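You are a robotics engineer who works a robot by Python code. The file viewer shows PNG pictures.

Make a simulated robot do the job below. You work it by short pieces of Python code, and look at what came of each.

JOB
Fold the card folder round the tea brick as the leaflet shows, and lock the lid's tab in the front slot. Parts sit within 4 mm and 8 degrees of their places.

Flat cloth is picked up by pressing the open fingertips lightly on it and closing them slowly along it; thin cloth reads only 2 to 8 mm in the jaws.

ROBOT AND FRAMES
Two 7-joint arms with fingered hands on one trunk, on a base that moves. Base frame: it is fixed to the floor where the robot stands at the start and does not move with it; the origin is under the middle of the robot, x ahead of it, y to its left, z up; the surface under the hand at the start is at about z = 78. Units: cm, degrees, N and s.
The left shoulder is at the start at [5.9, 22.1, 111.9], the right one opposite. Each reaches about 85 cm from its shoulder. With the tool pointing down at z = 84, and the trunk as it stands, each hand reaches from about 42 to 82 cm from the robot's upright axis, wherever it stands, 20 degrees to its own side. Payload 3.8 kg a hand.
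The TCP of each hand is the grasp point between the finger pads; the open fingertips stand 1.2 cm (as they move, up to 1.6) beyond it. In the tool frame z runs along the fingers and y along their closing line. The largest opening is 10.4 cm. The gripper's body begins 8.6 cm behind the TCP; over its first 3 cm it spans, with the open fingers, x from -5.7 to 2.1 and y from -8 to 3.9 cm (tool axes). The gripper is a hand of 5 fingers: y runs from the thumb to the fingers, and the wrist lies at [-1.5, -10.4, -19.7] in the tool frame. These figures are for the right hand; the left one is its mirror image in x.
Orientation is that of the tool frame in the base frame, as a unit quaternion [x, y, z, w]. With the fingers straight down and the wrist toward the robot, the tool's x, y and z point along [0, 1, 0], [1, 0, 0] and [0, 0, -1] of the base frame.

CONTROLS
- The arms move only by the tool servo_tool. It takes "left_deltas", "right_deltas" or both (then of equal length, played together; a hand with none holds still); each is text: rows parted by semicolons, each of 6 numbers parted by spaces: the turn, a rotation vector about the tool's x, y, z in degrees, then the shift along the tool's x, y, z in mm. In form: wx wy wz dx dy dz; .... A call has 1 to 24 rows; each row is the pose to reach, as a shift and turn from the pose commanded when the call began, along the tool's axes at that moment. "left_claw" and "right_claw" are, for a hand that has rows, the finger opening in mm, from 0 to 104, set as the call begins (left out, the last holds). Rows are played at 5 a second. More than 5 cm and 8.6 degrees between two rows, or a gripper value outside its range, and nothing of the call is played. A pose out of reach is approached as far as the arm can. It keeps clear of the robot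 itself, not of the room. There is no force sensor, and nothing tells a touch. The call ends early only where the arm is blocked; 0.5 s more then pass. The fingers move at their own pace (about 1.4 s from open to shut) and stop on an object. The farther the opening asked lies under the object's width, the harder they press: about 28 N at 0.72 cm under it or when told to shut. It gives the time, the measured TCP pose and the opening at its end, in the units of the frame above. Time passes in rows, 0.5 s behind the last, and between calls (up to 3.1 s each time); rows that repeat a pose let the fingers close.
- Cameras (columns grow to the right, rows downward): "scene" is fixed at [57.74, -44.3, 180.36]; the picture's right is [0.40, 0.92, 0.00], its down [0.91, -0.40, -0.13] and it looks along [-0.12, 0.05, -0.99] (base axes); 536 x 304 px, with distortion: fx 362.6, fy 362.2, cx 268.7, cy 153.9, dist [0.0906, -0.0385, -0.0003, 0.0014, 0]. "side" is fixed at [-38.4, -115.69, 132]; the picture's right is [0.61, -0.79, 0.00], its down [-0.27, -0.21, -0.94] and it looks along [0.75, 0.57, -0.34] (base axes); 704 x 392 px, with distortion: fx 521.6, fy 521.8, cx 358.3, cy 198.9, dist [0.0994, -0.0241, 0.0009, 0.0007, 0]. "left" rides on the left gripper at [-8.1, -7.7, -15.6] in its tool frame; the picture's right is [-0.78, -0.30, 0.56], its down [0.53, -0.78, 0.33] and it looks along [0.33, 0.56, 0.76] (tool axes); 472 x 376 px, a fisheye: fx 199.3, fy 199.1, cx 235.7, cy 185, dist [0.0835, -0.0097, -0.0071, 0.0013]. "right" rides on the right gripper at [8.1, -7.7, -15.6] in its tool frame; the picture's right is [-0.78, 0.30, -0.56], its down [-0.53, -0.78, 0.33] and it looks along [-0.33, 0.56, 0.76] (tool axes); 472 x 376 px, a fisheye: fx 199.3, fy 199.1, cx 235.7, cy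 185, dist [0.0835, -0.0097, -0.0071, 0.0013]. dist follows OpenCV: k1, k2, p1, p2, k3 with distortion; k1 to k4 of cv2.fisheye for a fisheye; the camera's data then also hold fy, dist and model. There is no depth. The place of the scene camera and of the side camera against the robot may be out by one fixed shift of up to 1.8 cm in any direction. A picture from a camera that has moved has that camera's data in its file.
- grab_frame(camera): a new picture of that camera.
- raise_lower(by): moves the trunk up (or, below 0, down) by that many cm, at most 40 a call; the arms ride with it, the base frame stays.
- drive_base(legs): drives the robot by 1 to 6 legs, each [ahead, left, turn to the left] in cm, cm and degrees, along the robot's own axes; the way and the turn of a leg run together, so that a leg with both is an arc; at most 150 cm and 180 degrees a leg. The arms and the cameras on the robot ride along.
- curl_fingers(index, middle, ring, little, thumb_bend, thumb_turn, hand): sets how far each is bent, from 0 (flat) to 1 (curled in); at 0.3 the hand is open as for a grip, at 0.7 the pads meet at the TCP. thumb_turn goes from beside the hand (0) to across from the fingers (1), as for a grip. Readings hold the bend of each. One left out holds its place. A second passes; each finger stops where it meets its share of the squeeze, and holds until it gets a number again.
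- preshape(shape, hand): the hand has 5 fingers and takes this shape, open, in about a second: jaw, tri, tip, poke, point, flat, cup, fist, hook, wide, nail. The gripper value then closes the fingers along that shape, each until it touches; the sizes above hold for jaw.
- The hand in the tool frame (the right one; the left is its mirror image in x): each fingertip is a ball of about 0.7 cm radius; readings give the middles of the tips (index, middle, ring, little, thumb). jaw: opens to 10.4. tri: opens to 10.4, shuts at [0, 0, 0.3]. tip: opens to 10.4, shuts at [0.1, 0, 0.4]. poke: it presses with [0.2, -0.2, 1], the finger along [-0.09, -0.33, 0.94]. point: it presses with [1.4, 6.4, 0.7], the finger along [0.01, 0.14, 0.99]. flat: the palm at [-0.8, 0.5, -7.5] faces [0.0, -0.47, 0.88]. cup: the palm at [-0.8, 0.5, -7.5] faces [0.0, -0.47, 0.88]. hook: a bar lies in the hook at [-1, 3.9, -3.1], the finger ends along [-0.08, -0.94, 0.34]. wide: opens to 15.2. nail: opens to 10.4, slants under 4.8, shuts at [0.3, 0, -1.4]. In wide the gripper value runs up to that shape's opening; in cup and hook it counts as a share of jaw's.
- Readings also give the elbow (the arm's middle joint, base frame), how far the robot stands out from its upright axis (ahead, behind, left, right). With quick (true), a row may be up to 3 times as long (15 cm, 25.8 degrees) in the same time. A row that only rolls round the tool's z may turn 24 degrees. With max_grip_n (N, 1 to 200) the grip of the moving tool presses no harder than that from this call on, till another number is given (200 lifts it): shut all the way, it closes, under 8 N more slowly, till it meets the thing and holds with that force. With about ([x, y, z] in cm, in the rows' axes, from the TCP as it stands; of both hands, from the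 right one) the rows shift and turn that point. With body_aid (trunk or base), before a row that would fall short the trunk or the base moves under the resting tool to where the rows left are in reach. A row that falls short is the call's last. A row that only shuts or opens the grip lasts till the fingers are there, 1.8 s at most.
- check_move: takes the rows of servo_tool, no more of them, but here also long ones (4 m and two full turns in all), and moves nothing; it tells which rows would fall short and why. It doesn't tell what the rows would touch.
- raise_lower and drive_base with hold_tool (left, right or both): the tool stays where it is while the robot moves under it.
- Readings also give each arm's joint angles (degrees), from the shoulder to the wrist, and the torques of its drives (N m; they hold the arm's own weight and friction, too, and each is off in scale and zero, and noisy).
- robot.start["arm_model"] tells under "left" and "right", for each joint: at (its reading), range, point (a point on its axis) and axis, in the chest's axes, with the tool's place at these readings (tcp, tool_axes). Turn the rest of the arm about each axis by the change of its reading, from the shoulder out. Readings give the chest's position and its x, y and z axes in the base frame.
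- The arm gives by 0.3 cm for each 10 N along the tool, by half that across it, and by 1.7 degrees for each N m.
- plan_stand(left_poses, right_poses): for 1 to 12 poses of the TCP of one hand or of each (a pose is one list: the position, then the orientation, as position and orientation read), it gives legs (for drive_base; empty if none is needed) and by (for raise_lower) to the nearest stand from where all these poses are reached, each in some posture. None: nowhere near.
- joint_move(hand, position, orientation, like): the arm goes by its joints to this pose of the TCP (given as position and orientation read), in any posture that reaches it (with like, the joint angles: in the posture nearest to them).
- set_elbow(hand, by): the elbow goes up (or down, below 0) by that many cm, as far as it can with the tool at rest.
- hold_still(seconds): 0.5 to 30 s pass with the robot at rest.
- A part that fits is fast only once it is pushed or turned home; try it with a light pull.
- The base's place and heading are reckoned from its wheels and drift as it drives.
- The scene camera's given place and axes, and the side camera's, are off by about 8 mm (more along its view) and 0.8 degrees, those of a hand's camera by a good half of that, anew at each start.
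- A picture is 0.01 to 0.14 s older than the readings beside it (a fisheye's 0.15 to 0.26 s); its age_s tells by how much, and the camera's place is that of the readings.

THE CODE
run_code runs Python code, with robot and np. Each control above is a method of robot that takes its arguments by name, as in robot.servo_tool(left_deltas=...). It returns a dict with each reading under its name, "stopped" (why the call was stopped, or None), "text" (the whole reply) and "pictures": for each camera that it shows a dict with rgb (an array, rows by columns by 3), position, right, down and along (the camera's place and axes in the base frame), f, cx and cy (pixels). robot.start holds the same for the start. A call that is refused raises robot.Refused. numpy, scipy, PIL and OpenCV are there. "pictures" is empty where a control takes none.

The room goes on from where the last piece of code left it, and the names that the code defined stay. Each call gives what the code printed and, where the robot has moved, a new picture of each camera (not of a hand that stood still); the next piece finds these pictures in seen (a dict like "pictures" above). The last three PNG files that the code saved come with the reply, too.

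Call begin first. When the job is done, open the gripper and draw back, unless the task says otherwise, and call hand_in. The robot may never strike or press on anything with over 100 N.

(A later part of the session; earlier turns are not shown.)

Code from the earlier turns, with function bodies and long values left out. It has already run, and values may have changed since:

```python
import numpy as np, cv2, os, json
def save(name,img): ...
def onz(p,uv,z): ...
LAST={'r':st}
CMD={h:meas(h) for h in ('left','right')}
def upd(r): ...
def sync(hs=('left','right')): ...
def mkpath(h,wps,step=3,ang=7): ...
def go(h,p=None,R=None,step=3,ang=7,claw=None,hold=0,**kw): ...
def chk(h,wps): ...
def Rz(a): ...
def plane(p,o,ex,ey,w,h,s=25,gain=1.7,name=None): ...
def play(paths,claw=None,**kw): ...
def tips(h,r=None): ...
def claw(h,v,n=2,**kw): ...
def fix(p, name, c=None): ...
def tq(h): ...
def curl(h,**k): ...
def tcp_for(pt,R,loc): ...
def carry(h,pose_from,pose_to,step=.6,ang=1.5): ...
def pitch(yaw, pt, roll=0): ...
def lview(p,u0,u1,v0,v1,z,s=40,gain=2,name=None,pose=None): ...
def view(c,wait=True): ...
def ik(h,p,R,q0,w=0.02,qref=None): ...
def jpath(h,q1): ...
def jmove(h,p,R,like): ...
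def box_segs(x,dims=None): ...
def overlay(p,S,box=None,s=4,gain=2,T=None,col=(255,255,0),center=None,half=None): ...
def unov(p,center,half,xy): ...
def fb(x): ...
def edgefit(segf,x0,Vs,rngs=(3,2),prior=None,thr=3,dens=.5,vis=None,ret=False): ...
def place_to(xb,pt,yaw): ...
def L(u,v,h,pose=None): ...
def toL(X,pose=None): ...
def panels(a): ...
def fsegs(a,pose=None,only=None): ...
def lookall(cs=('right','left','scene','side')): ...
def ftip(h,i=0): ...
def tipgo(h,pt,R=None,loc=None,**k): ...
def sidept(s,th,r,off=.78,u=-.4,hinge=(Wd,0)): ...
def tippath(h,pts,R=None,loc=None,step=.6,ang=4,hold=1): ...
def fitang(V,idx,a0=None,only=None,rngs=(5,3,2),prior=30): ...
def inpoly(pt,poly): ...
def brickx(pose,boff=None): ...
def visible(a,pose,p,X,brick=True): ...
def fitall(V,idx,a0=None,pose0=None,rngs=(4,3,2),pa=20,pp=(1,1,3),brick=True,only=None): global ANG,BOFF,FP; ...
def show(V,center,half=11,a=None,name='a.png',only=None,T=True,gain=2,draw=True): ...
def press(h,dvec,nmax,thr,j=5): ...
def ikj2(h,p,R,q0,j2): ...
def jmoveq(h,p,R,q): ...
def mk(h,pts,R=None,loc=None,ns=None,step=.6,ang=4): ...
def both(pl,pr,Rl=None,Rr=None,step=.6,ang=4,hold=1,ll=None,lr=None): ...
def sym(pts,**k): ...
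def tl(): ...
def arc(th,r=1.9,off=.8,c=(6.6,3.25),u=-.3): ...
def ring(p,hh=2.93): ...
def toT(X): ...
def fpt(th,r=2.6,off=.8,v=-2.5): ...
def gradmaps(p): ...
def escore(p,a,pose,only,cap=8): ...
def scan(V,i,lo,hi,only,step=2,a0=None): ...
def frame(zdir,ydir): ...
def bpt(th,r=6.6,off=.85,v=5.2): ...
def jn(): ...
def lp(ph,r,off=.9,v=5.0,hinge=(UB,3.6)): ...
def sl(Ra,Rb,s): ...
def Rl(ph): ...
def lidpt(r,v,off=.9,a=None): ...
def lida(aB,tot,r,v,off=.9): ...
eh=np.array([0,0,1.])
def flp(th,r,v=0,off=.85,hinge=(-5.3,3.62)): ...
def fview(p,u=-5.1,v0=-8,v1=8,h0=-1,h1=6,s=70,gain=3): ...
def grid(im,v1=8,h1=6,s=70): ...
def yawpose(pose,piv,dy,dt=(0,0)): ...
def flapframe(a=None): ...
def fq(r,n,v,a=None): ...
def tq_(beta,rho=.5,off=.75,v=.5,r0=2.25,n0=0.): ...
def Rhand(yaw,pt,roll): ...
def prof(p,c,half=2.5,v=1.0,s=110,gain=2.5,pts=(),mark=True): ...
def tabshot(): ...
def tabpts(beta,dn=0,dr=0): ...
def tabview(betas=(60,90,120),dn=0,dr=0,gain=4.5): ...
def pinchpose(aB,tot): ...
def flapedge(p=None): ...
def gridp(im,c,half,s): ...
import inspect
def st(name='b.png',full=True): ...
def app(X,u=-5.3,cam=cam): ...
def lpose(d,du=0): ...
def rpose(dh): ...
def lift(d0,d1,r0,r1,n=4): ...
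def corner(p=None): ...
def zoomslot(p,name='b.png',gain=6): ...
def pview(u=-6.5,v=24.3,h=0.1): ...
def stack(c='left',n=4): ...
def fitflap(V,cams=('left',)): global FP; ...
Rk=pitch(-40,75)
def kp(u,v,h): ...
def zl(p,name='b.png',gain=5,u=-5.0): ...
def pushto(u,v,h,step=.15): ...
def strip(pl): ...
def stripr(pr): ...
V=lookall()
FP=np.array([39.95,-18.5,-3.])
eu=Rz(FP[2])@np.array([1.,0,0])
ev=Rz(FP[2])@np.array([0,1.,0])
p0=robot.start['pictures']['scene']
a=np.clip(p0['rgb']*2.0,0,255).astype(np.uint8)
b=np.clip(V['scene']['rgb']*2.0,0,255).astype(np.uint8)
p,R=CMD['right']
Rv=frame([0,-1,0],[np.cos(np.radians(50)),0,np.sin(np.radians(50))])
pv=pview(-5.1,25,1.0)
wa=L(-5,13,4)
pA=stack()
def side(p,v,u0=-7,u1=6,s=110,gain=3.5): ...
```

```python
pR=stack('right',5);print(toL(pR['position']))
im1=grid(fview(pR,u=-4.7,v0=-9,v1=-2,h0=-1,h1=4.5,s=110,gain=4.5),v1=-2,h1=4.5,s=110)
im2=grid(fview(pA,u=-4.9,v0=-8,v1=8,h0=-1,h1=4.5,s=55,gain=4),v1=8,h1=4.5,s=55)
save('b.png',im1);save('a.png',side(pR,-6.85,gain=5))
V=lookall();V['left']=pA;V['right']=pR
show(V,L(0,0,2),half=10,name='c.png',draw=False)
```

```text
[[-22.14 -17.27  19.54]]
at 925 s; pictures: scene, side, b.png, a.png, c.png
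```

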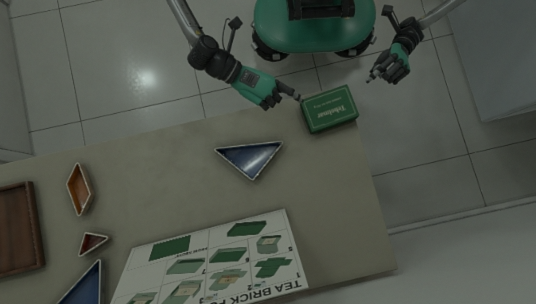

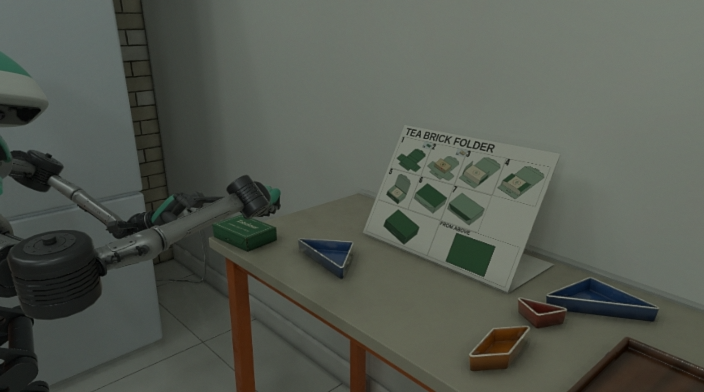

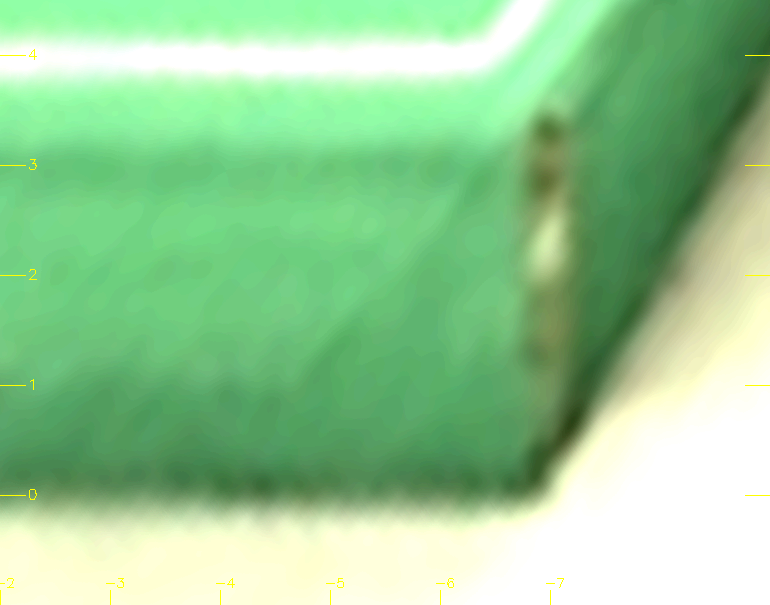

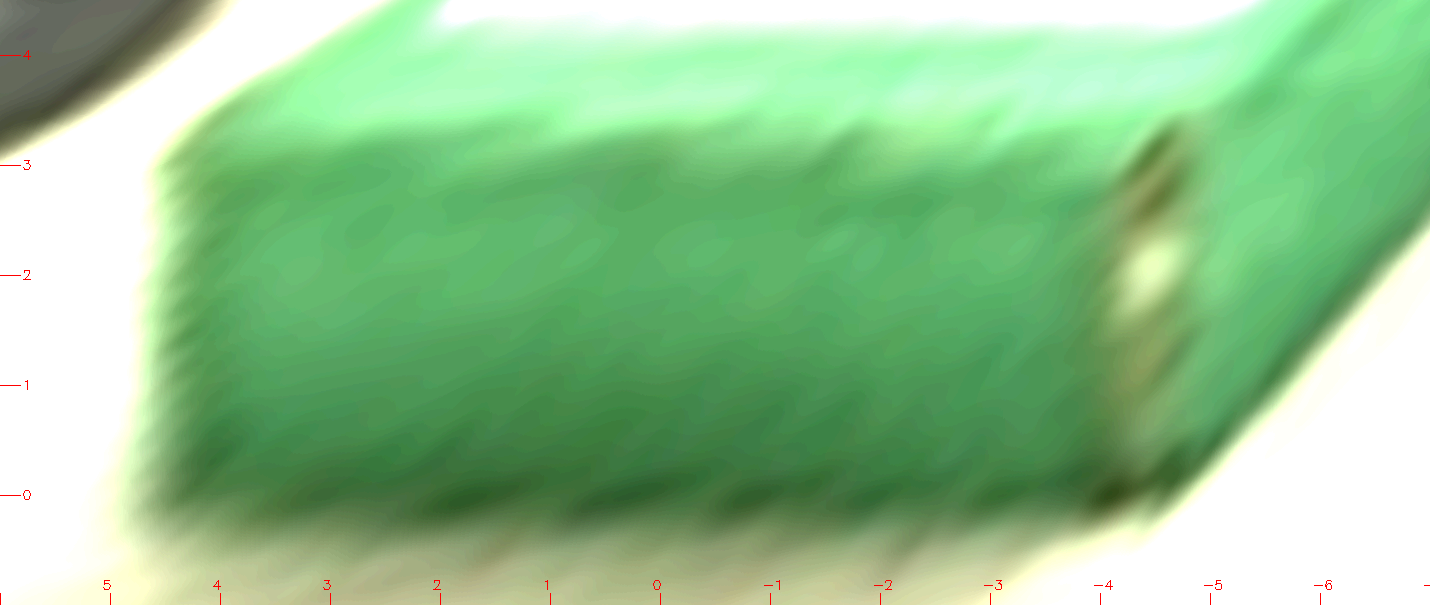

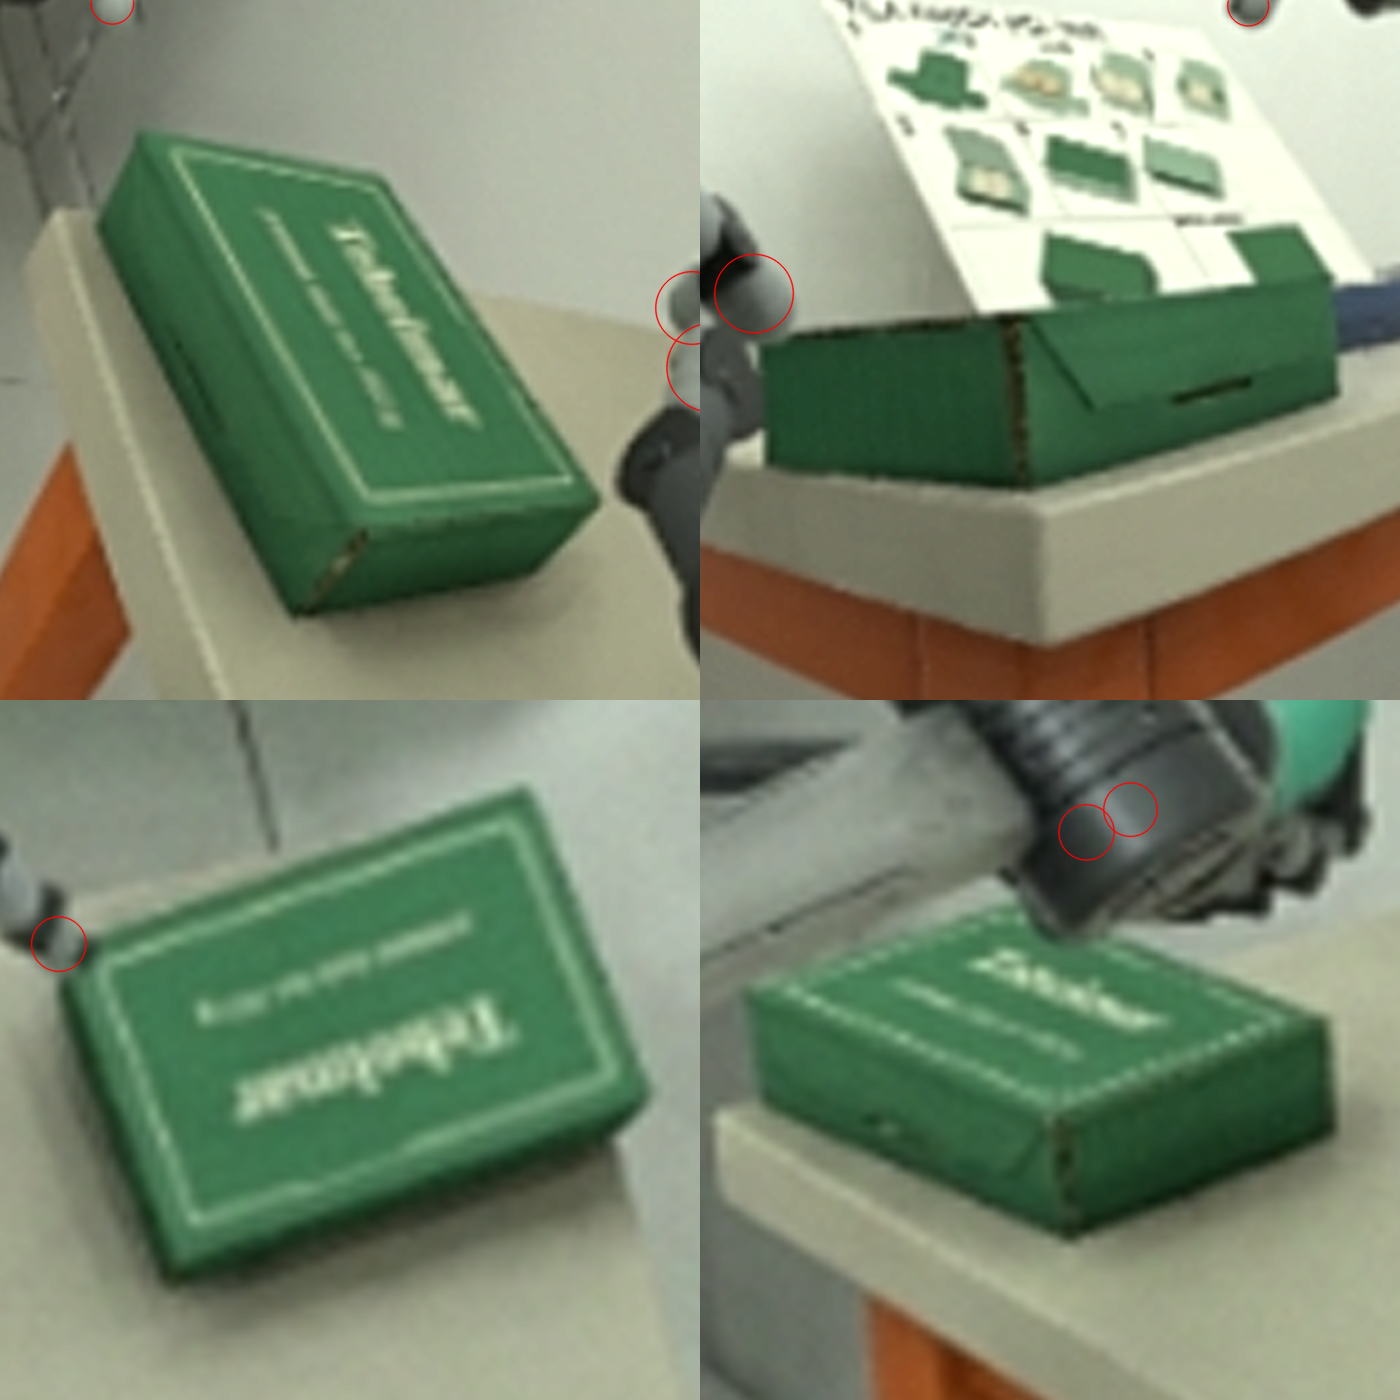

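```python
sc=fix(robot.start['pictures']['scene'],'scene') if 'dist' in robot.start['pictures']['scene'] else V['scene']
cs=onz(V['scene'],np.array([[696,418],[803,426],[799,497],[691,489]])/2.2,78.2);print(cs.round(1),cs.mean(0),np.degrees(np.arctan2(*(cs[3]-cs[0]+cs[2]-cs[1])[1::-1])))
for nm,px in (('dish',[[622,312],[556,395],[472,328]]),('leaf',[[627,461],[680,636]]),('table',[[764,188],[875,593]])):
    print(nm,onz(V['scene'],np.array(px)/2.2,81 if nm=='dish' else 78).round(1).tolist())
def Rpush(tilt=35,yaw=0):
    return Rz(yaw)@frame([np.sin(np.radians(tilt)),0,-np.cos(np.radians(tilt))],[0,-1,0])
for tilt in (30,40):
    Rp2=Rpush(tilt)
    print(tilt,chk('left',[(kp(-9,9,5),Rk),(L(-10,4,8),sl(Rk,Rp2,.5)),(L(-9,0,5),Rp2),(L(-6,0,1.2),Rp2),(L(4,-2,1.2),Rpush(tilt,-10))])[:330])
```

```text
[[ 58.9 -30.5  78.2]
 [ 64.9 -18.7  78.2]
 [ 72.5 -22.9  78.2]
 [ 66.6 -34.7  78.2]] [ 65.73 -26.69  78.2 ] -28.28361692953009
dish [[43.2, -34.0, 81.0], [49.6, -45.6, 81.0], [37.8, -52.0, 81.0]]
leaf [[60.4, -40.6, 78.0], [81.9, -42.9, 78.0]]
table [[34.9, -10.3, 78.0], [86.2, -19.3, 78.0]]
30 every row is in reach
left fingertips at the last pose, as now bent (base frame): [[43.8, -21.0, 79.0], [42.4, -20.2, 83.9], [43.4, -20.1, 85.4], [44.2, -20.0, 86.6], [41.4, -20.0, 82.6]]
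40 every row is in reach
left fingertips at the last pose, as now bent (base frame): [[43.9, -21.0, 79.0], [41.7, -20.0, 83.6], [42.4, -19.8, 85.2], [42.9, -19.8, 86.5], [40.9, -19.9, 82.1]]
at 925 s; pictures: scene, side
```

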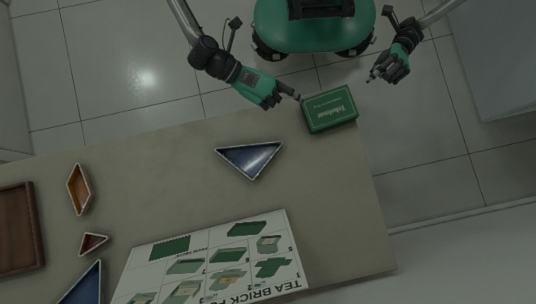

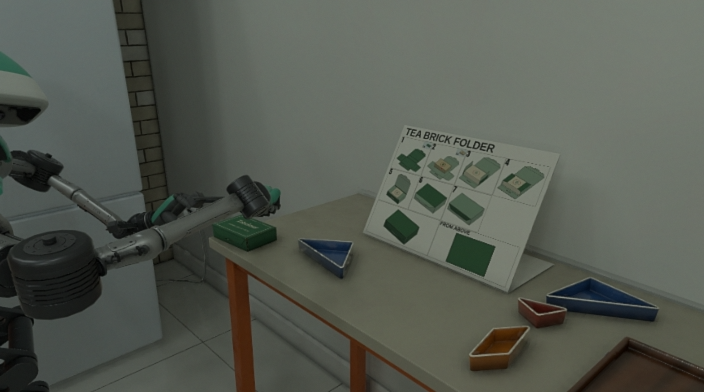

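```python
p,R=CMD['right'];tg=p+np.array([-4,-12,6.])
t=chk('right',[(tg,R)]);print(t[:150])
if t.startswith('every'): go('right',tg,R,step=3)
Rp2=Rpush(35)
wps=[(kp(-9,9,5),Rk),(L(-11,4,8),sl(Rk,Rp2,.5)),(L(-10,0,6),Rp2)]
t=chk('left',wps);print(t[:150])
if t.startswith('every'):
    play({'left':mkpath('left',wps,3,6)})
    upd(robot.preshape(shape='tip',hand='left'))
    claw('left',95,n=4,max_grip_n=9)
print(np.array(LAST['r']['left_fingertips']),toL(tips('left')).round(2),LAST['r']['left_joint angles'])
V=lookall();show(V,L(-4,0,3),half=14,name='c.png',draw=False)
```

```text
every row is in reach
right fingertips at the last pose, as now bent (base frame): [[32.3, -38.6, 96.1], [27.1, -46.1, 98.0], [27.7, -47.6, 98.3], [28
every row is in reach
left fingertips at the last pose, as now bent (base frame): [[30.0, -18.2, 83.8], [28.1, -17.6, 88.5], [28.9, -17.3, 90.1], [29.
[[-0.03  5.58  0.32]
 [ 0.86 -0.39 -4.73]
 [ 2.47 -0.69 -5.5 ]
 [ 3.75 -0.8  -6.19]
 [ 0.04 -5.55  0.27]] [[ -9.73  -5.61   5.55]
 [-11.93   0.34  10.2 ]
 [-11.05   0.64  11.75]
 [-10.4    0.76  13.05]
 [ -9.75   5.52   5.64]] [116.4, 23.6, -94.7, 111.9, 51.5, -59.4, 17.0]
at 933 s; pictures: scene, right, left, side, c.png
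```

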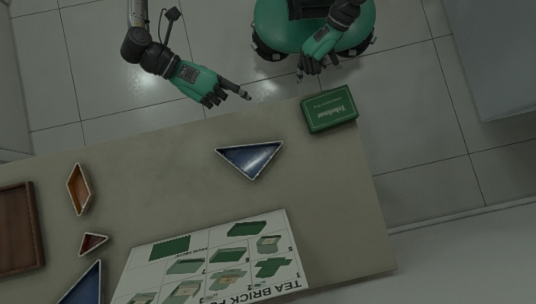

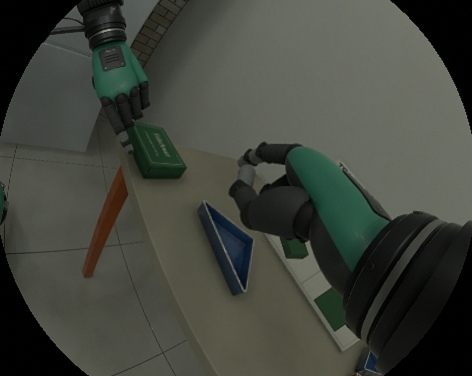

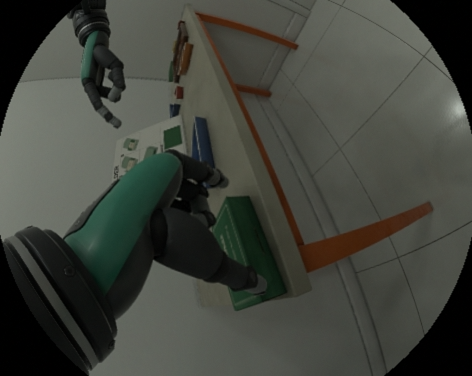

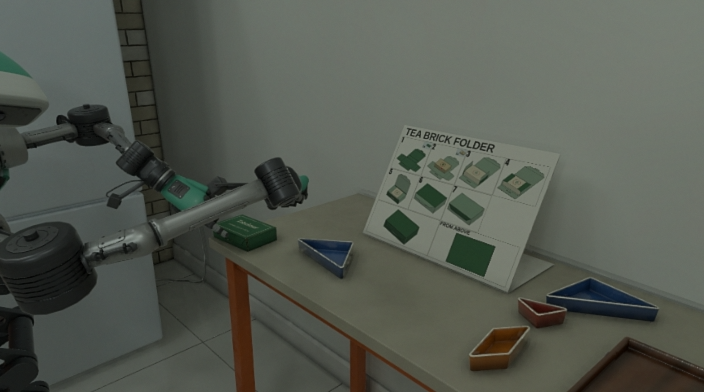

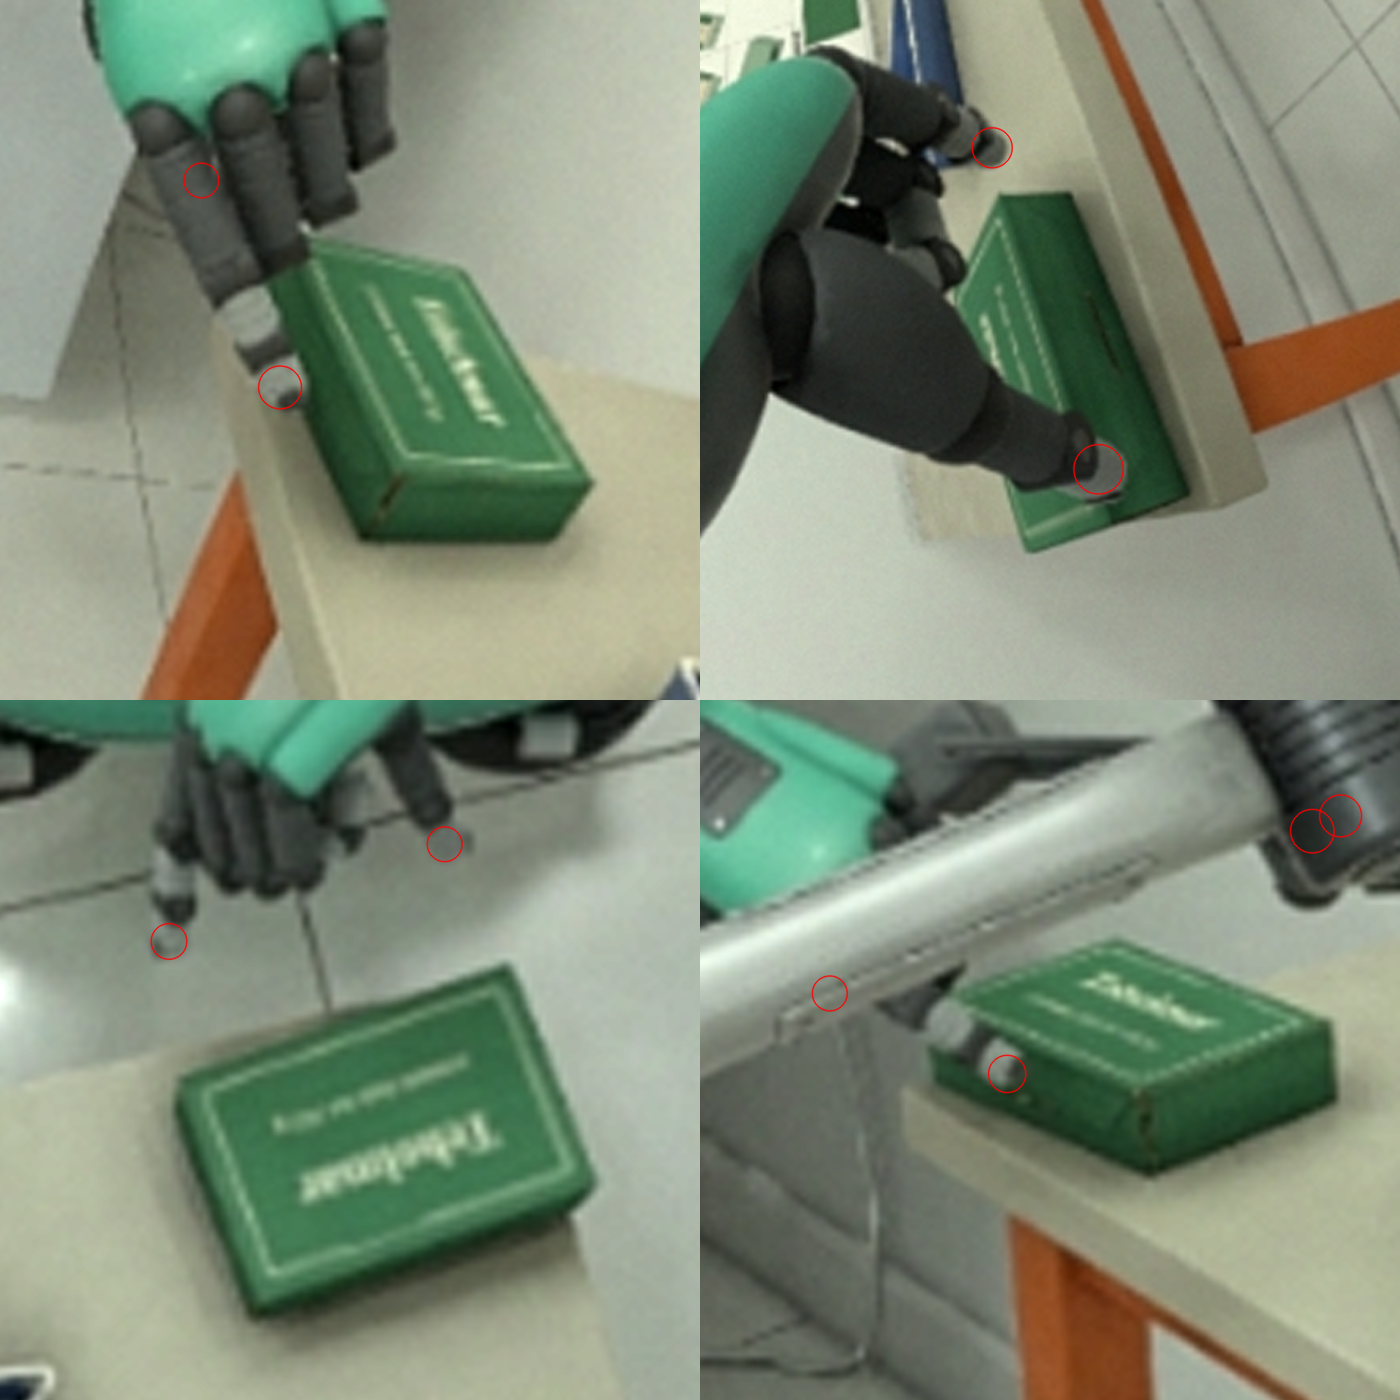

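```python
ML=np.array([0,0,.3]);FPs=FP.copy()
S_=np.arange(0,27.01,.5);PS=np.interp(S_,[0,6,19,27],[FPs[2],-19,-19,-26])
CX=FPs[0]+np.r_[0,np.cumsum(np.cos(np.radians(PS[1:]))*.5)];CY=FPs[1]+np.r_[0,np.cumsum(np.sin(np.radians(PS[1:]))*.5)]
print(CX[-1],CY[-1])
def pp_(i,back=0,h=1.1):
    R=Rz(PS[i]-FPs[2])@Rp2;return (L(-5.6-back,0,h,pose=np.array([CX[i],CY[i],PS[i]]))-R@ML,R)
print(chk('left',[pp_(0),pp_(12),pp_(20),pp_(30),pp_(40),pp_(54)])[:400])
go('left',*pp_(0,2,1.6),step=1.5)
go('left',*pp_(0,.7,1.1),step=.6,hold=1)
print(toL(tips('left'))[[0,4]].round(2),tq('left'))
play({'left':[pp_(0,.35),pp_(0)]+[pp_(i) for i in range(1,21)]+[pp_(20)]})
FP=np.array([CX[20],CY[20],PS[20]]);print(FP,toL(tips('left'))[[0,4]].round(2),tq('left'))
V=lookall();ANG=np.array([89,90,89,90,89,89,91,91.])
fitall(V,[6],brick=False,rngs=(5,3,2),pa=2)
show(V,L(-1,0,2),half=13,name='c.png')
```

```text
65.40731702409215 -27.230981105338664
left hand would fall short: row 6 (row 6: the arm is stretched; short by 5.4 cm and 5.0 degrees; no clear posture reaches the last pose from here; it does with the base 20.0 cm ahead and 0.0 to the left; with body_aid the robot looks for a place from which the rows are in reach)
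left fingertips at the last pose, as now bent (base frame): [[58.1, -29.7, 79.3], [58.7, -23.4, 83.9], [59.6, -23.5, 85.
[[-6.3  -5.61  0.86]
 [-6.31  5.52  0.95]] [16.94 -0.76  7.18 -0.15 -0.6   0.79  0.06]
[ 49.52 -21.21 -19.  ] [[-5.4  -5.57  1.04]
 [-5.49  5.69  1.15]] [19.92 -0.67  7.17 -0.15 -0.15  1.27  0.07]
n [109, 60, 109, 110] med 0.52
angles {'aL': 89.0, 'bL': 90.0, 'aR': 89.0, 'bR': 90.0, 'aF': 89.0, 'aB': 89.0, 'aLid': 91.8, 'aT': 91.0} pose [ 50.06 -21.07 -18.55] brick [-0.08 -0.09 -0.58]
at 941 s; pictures: scene, left, side, c.png
```

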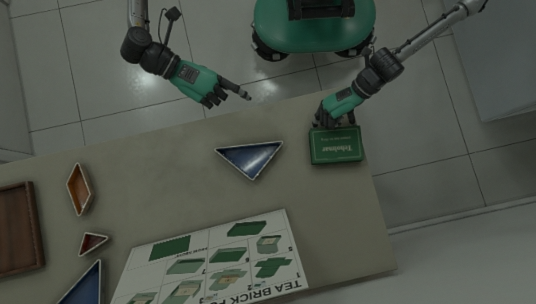

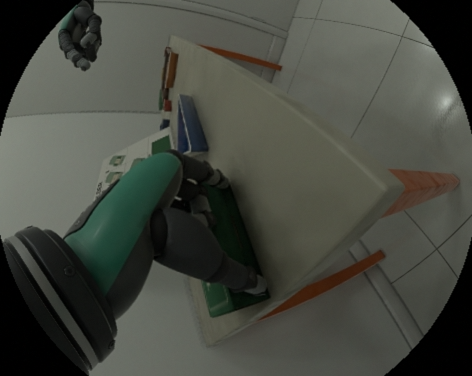

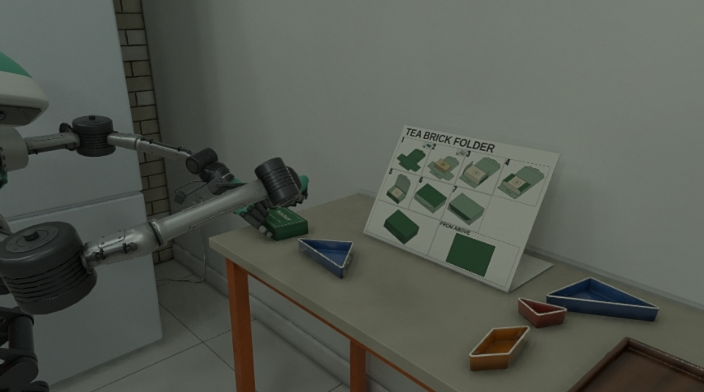

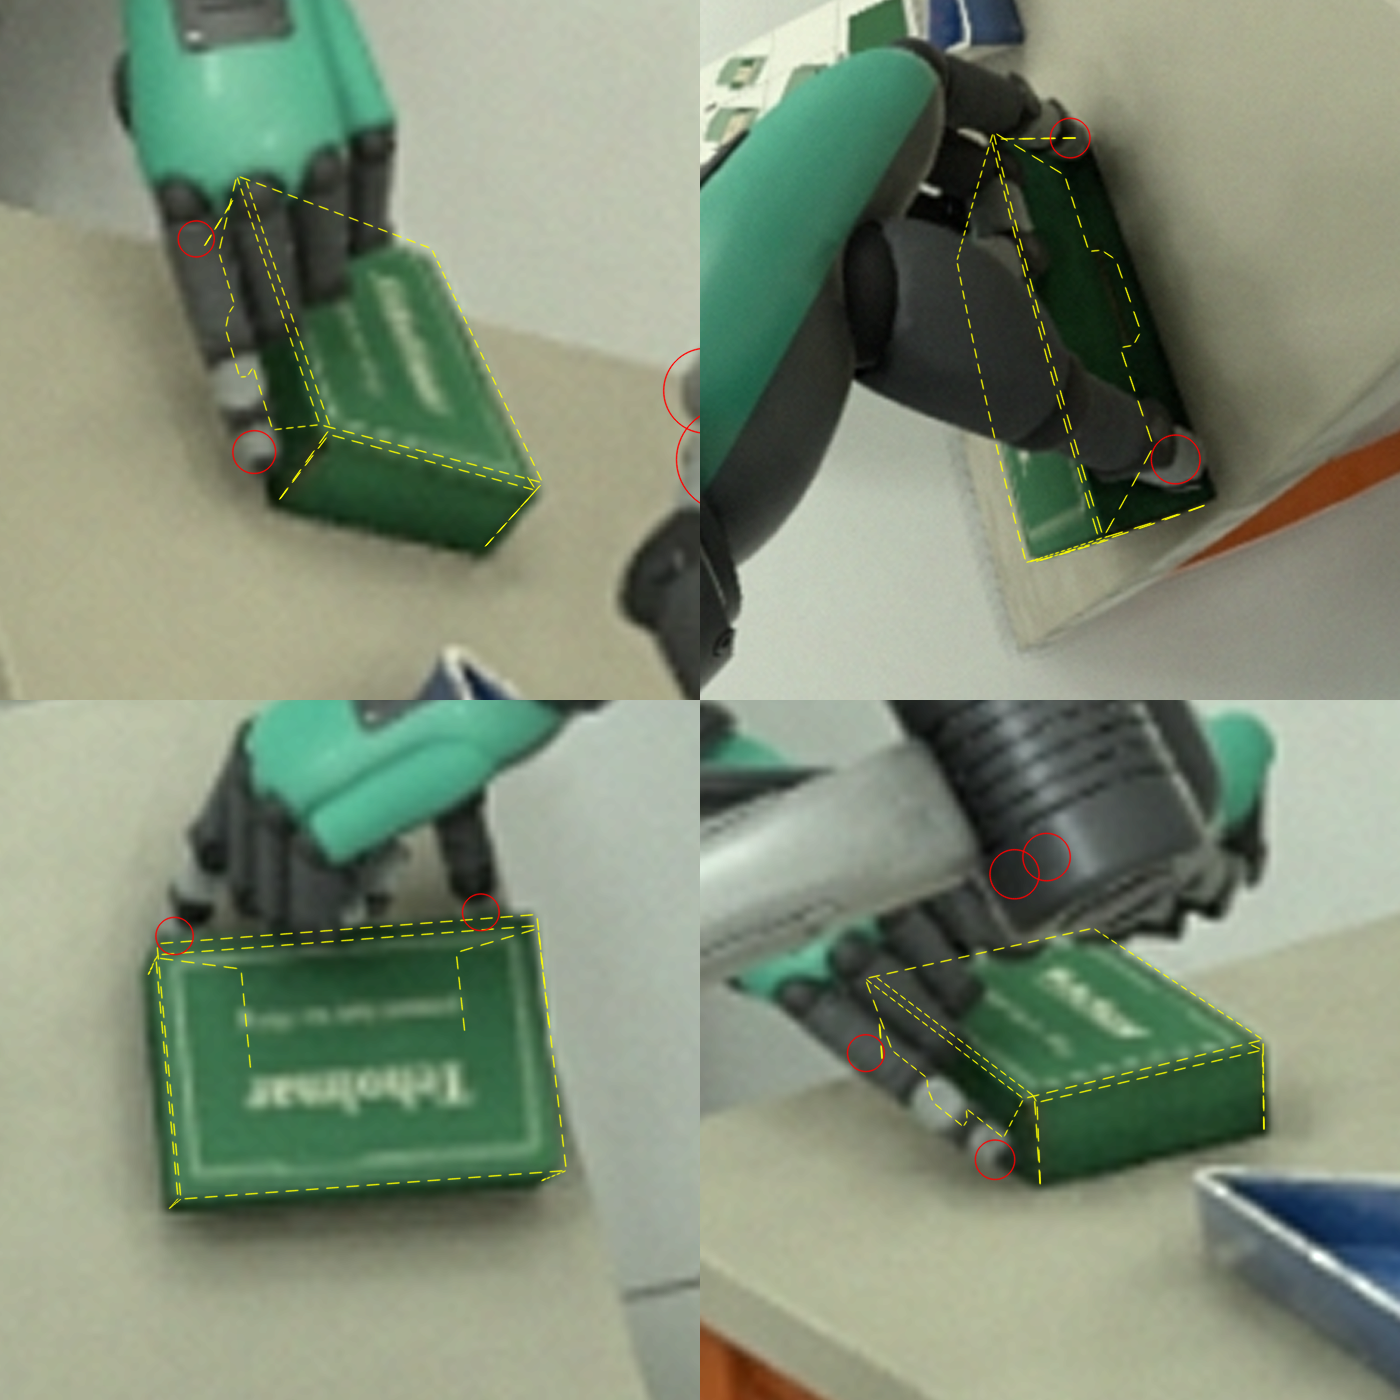

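```python
play({'left':[pp_(i) for i in range(21,37)]+[pp_(36)]})
go('left',*pp_(36,1.5,2.5),step=.7)
r=upd(robot.drive_base(legs=[[11,0,0]],hold_tool='left'));print(r['stopped'],r['robot x, y, heading'] if 'robot x, y, heading' in r else r['text'][-400:])
sync()
FP=np.array([CX[36]+.5,CY[36],PS[36]])
V=lookall();fitall({c:V[c] for c in ('left',)},[6],brick=False,rngs=(6,4,2),pa=2);fl=FP.copy()
fitall({c:V[c] for c in ('scene',)},[6],brick=False,rngs=(6,4,2),pa=2)
print(toL(tips('left'))[[0,4]].round(2),CX[36],CY[36])
show(V,L(-1,0,2),half=13,name='c.png')
print(chk('left',[pp_(36),pp_(46),pp_(53)])[:200])
```

```text
None [-8.18, 4.93, -20.3]
n [67] med 0.22
angles {'aL': 89.0, 'bL': 90.0, 'aR': 89.0, 'bR': 90.0, 'aF': 89.0, 'aB': 89.0, 'aLid': 89.5, 'aT': 91.0} pose [ 56.81 -24.04 -20.11] brick [-0.08 -0.09 -0.58]
n [142] med 0.25
angles {'aL': 89.0, 'bL': 90.0, 'aR': 89.0, 'bR': 90.0, 'aF': 89.0, 'aB': 89.0, 'aLid': 101.6, 'aT': 91.0} pose [ 57.31 -24.57 -18.99] brick [-0.08 -0.09 -0.58]
[[-7.34 -5.    2.35]
 [-7.4   6.26  2.46]] 57.08707503920536 -23.8176632644884
every row is in reach
left fingertips at the last pose, as now bent (base frame): [[57.5, -29.6, 79.3], [58.2, -23.3, 83.9], [59.1, -23.4, 85.5], [59.6, -23.6, 86.8], [62.3, -19.5, 79.3]]
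at 949 s; pictures: scene, right, left, side, c.png
```

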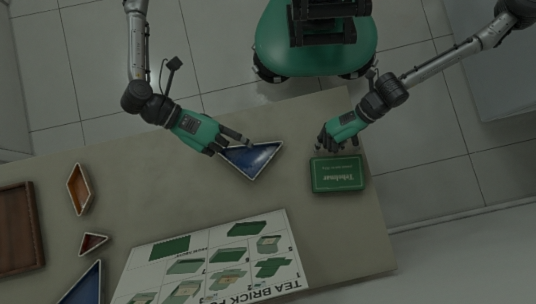

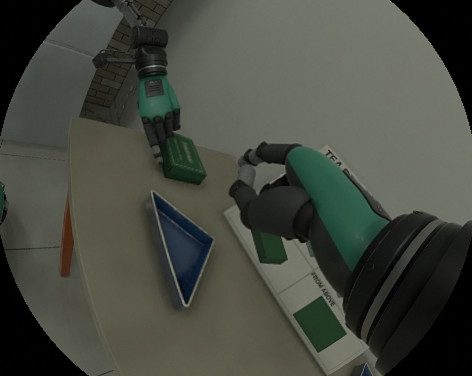

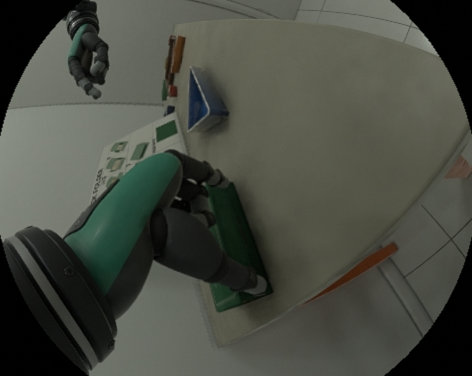

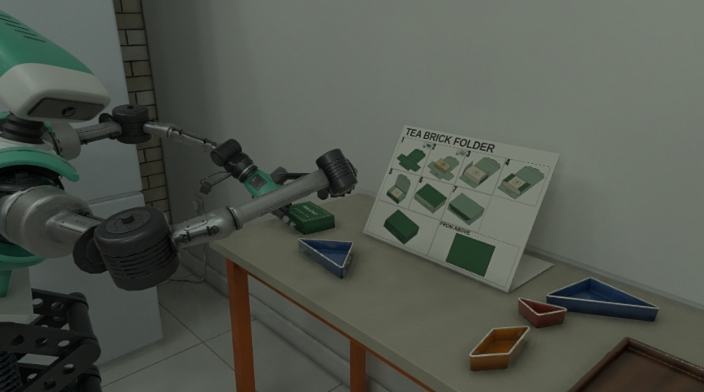

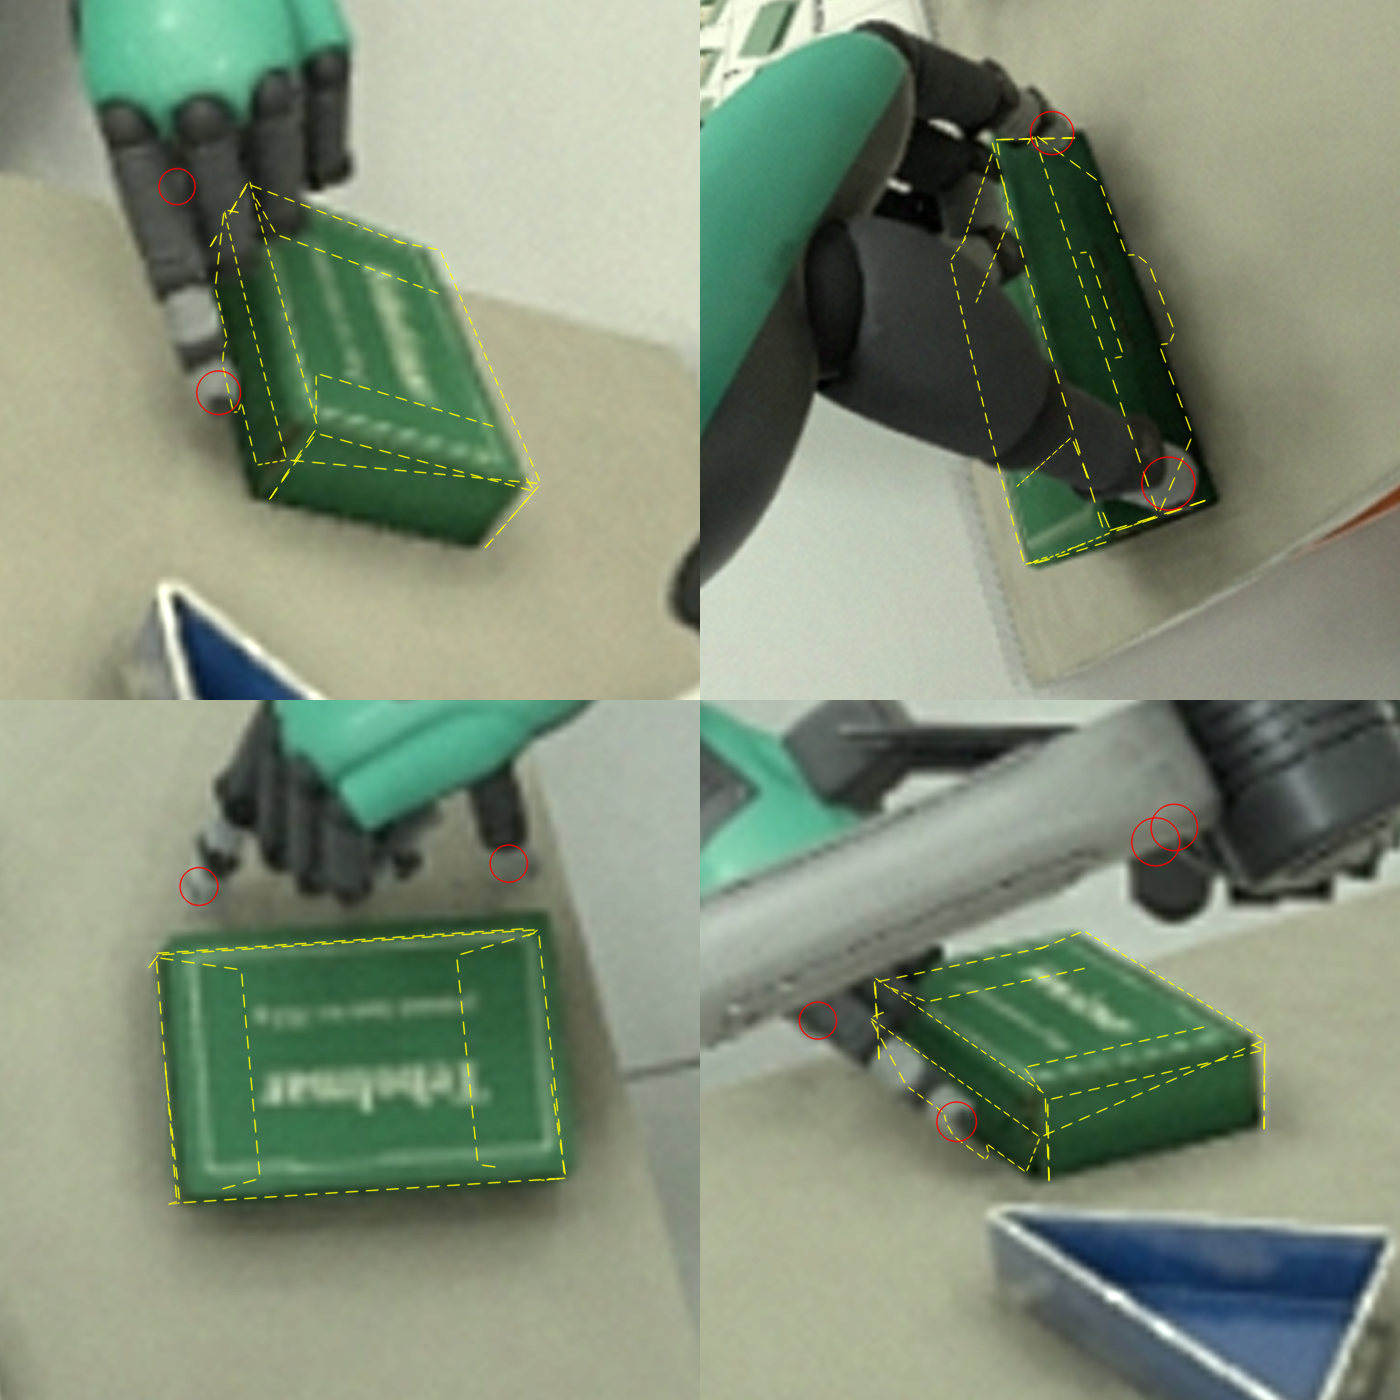

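```python
go('left',*pp_(36,.8,1.15),step=.6)
play({'left':[pp_(36,.4),pp_(36)]+[pp_(i) for i in range(37,54)]+[pp_(53)]})
go('left',*pp_(53,2,1.8),step=.6)
go('left',*pp_(53,7,9),step=2,hold=1)
FP=np.array([CX[53]+.2,CY[53],PS[53]]);ANG=np.array([89,90,89,90,89,89,91,91.])
V=lookall();fitall(V,[7],brick=False,rngs=(6,4,2),pa=1)
eu=Rz(FP[2])@np.array([1.,0,0]);ev=Rz(FP[2])@np.array([0,1.,0])
show(V,L(-1,0,2),half=12,name='c.png',draw=False)
```

```text
n [149, 111, 120, 124] med 0.42
angles {'aL': 89.0, 'bL': 90.0, 'aR': 89.0, 'bR': 90.0, 'aF': 89.0, 'aB': 89.0, 'aLid': 91.0, 'aT': 84.8} pose [ 65.08 -27.13 -24.6 ] brick [-0.08 -0.09 -0.58]
at 958 s; pictures: scene, left, side, c.png
```

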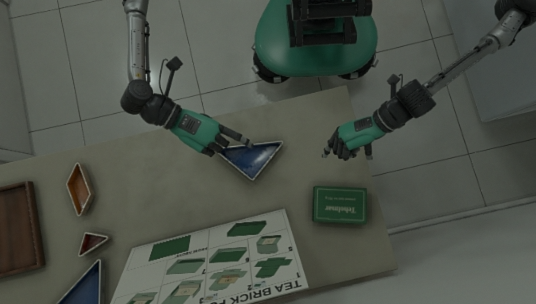

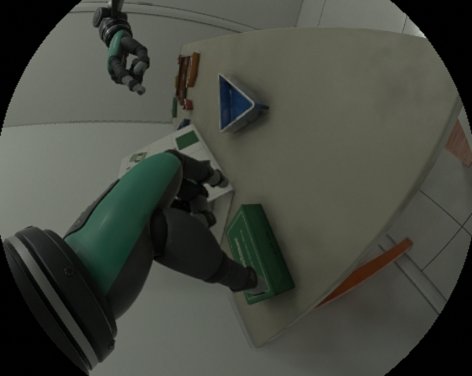

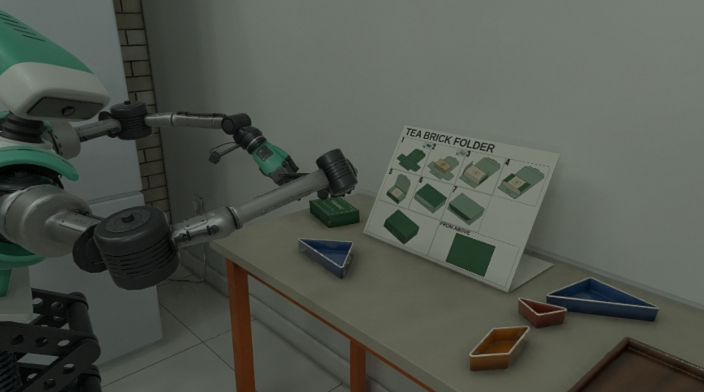

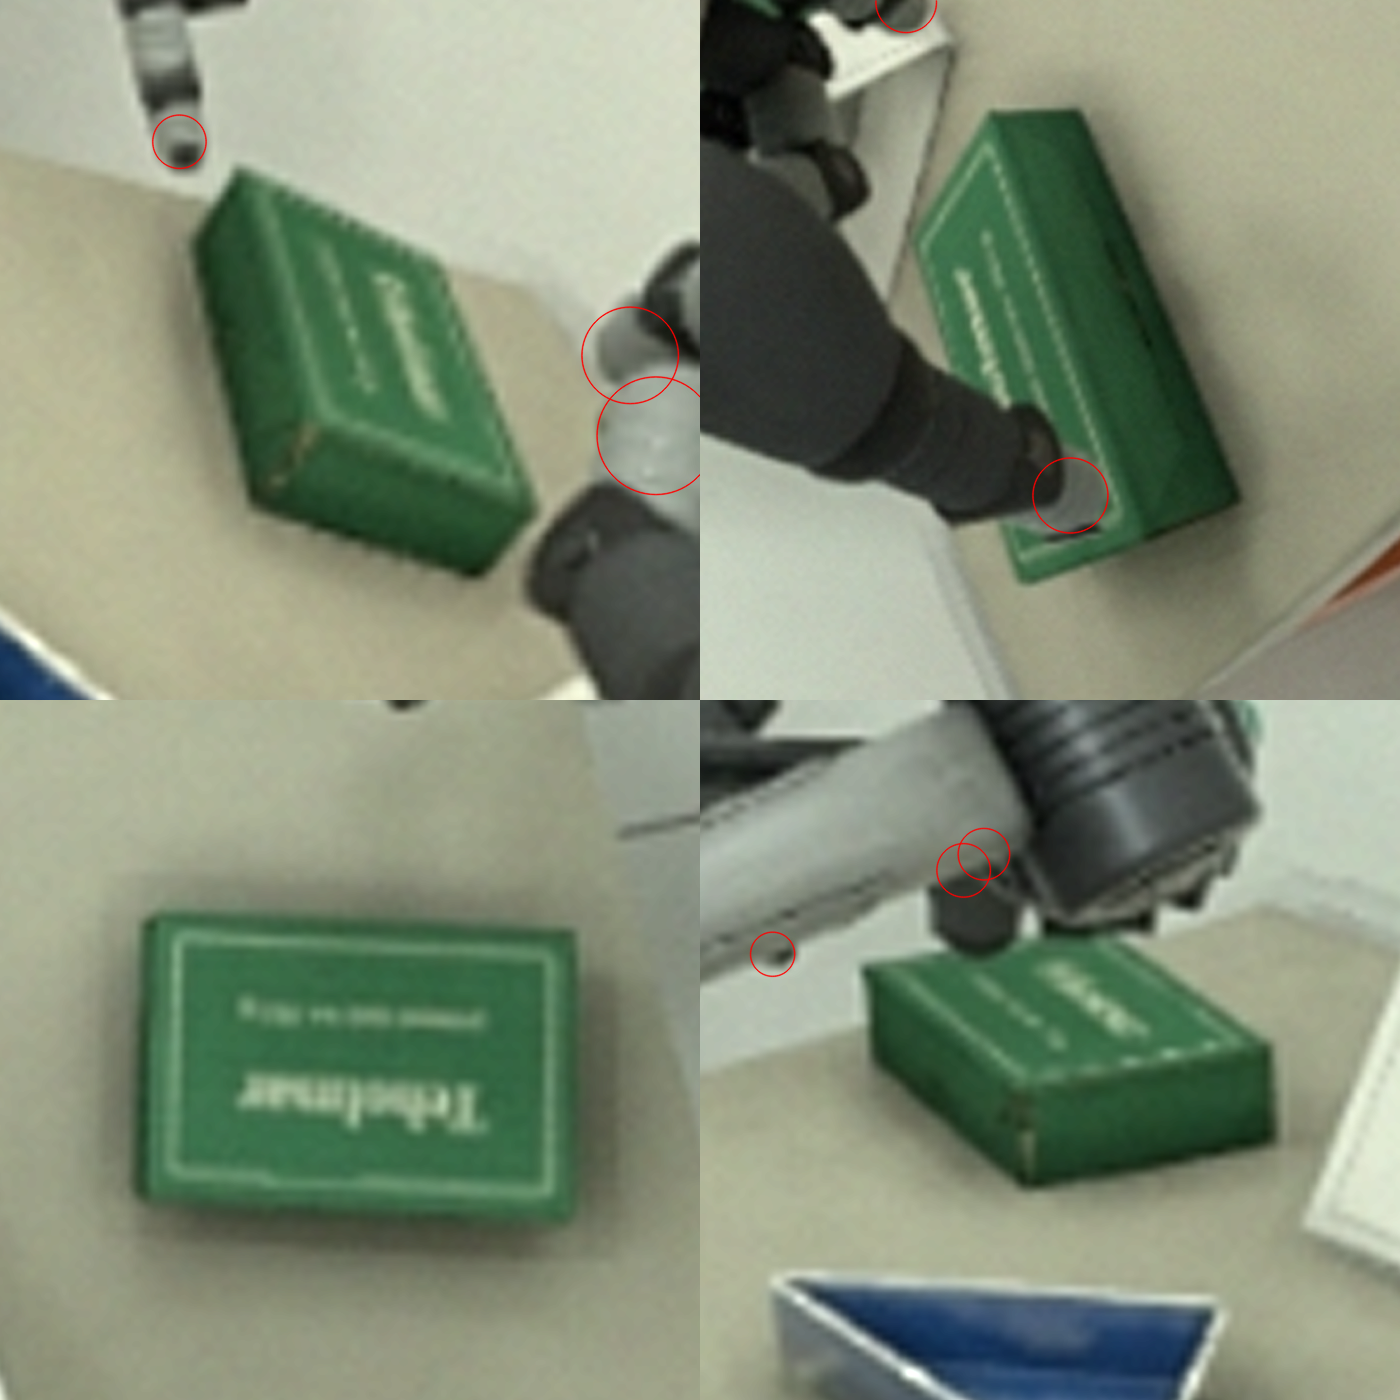

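```python
p,R=CMD['right'];tg=p+np.array([-6,-4,8.])
t=chk('right',[(tg,R)]);print(t[:100])
if t.startswith('every'): go('right',tg,R,step=3)
pS=stack('side',6);pR=stack('right',4)
print(toL(pS['position']),toL(pR['position']))
save('a.png',side(pS,-6.85,gain=4));save('b.png',side(pR,-6.85,gain=4))
```

```text
every row is in reach
right fingertips at the last pose, as now bent (base frame): [[36.8, -46.7, 10
[[ -58.4  -124.22   54.55]] [[-32.22 -44.94  33.85]]
at 960 s; pictures: scene, right, side, a.png, b.png
```

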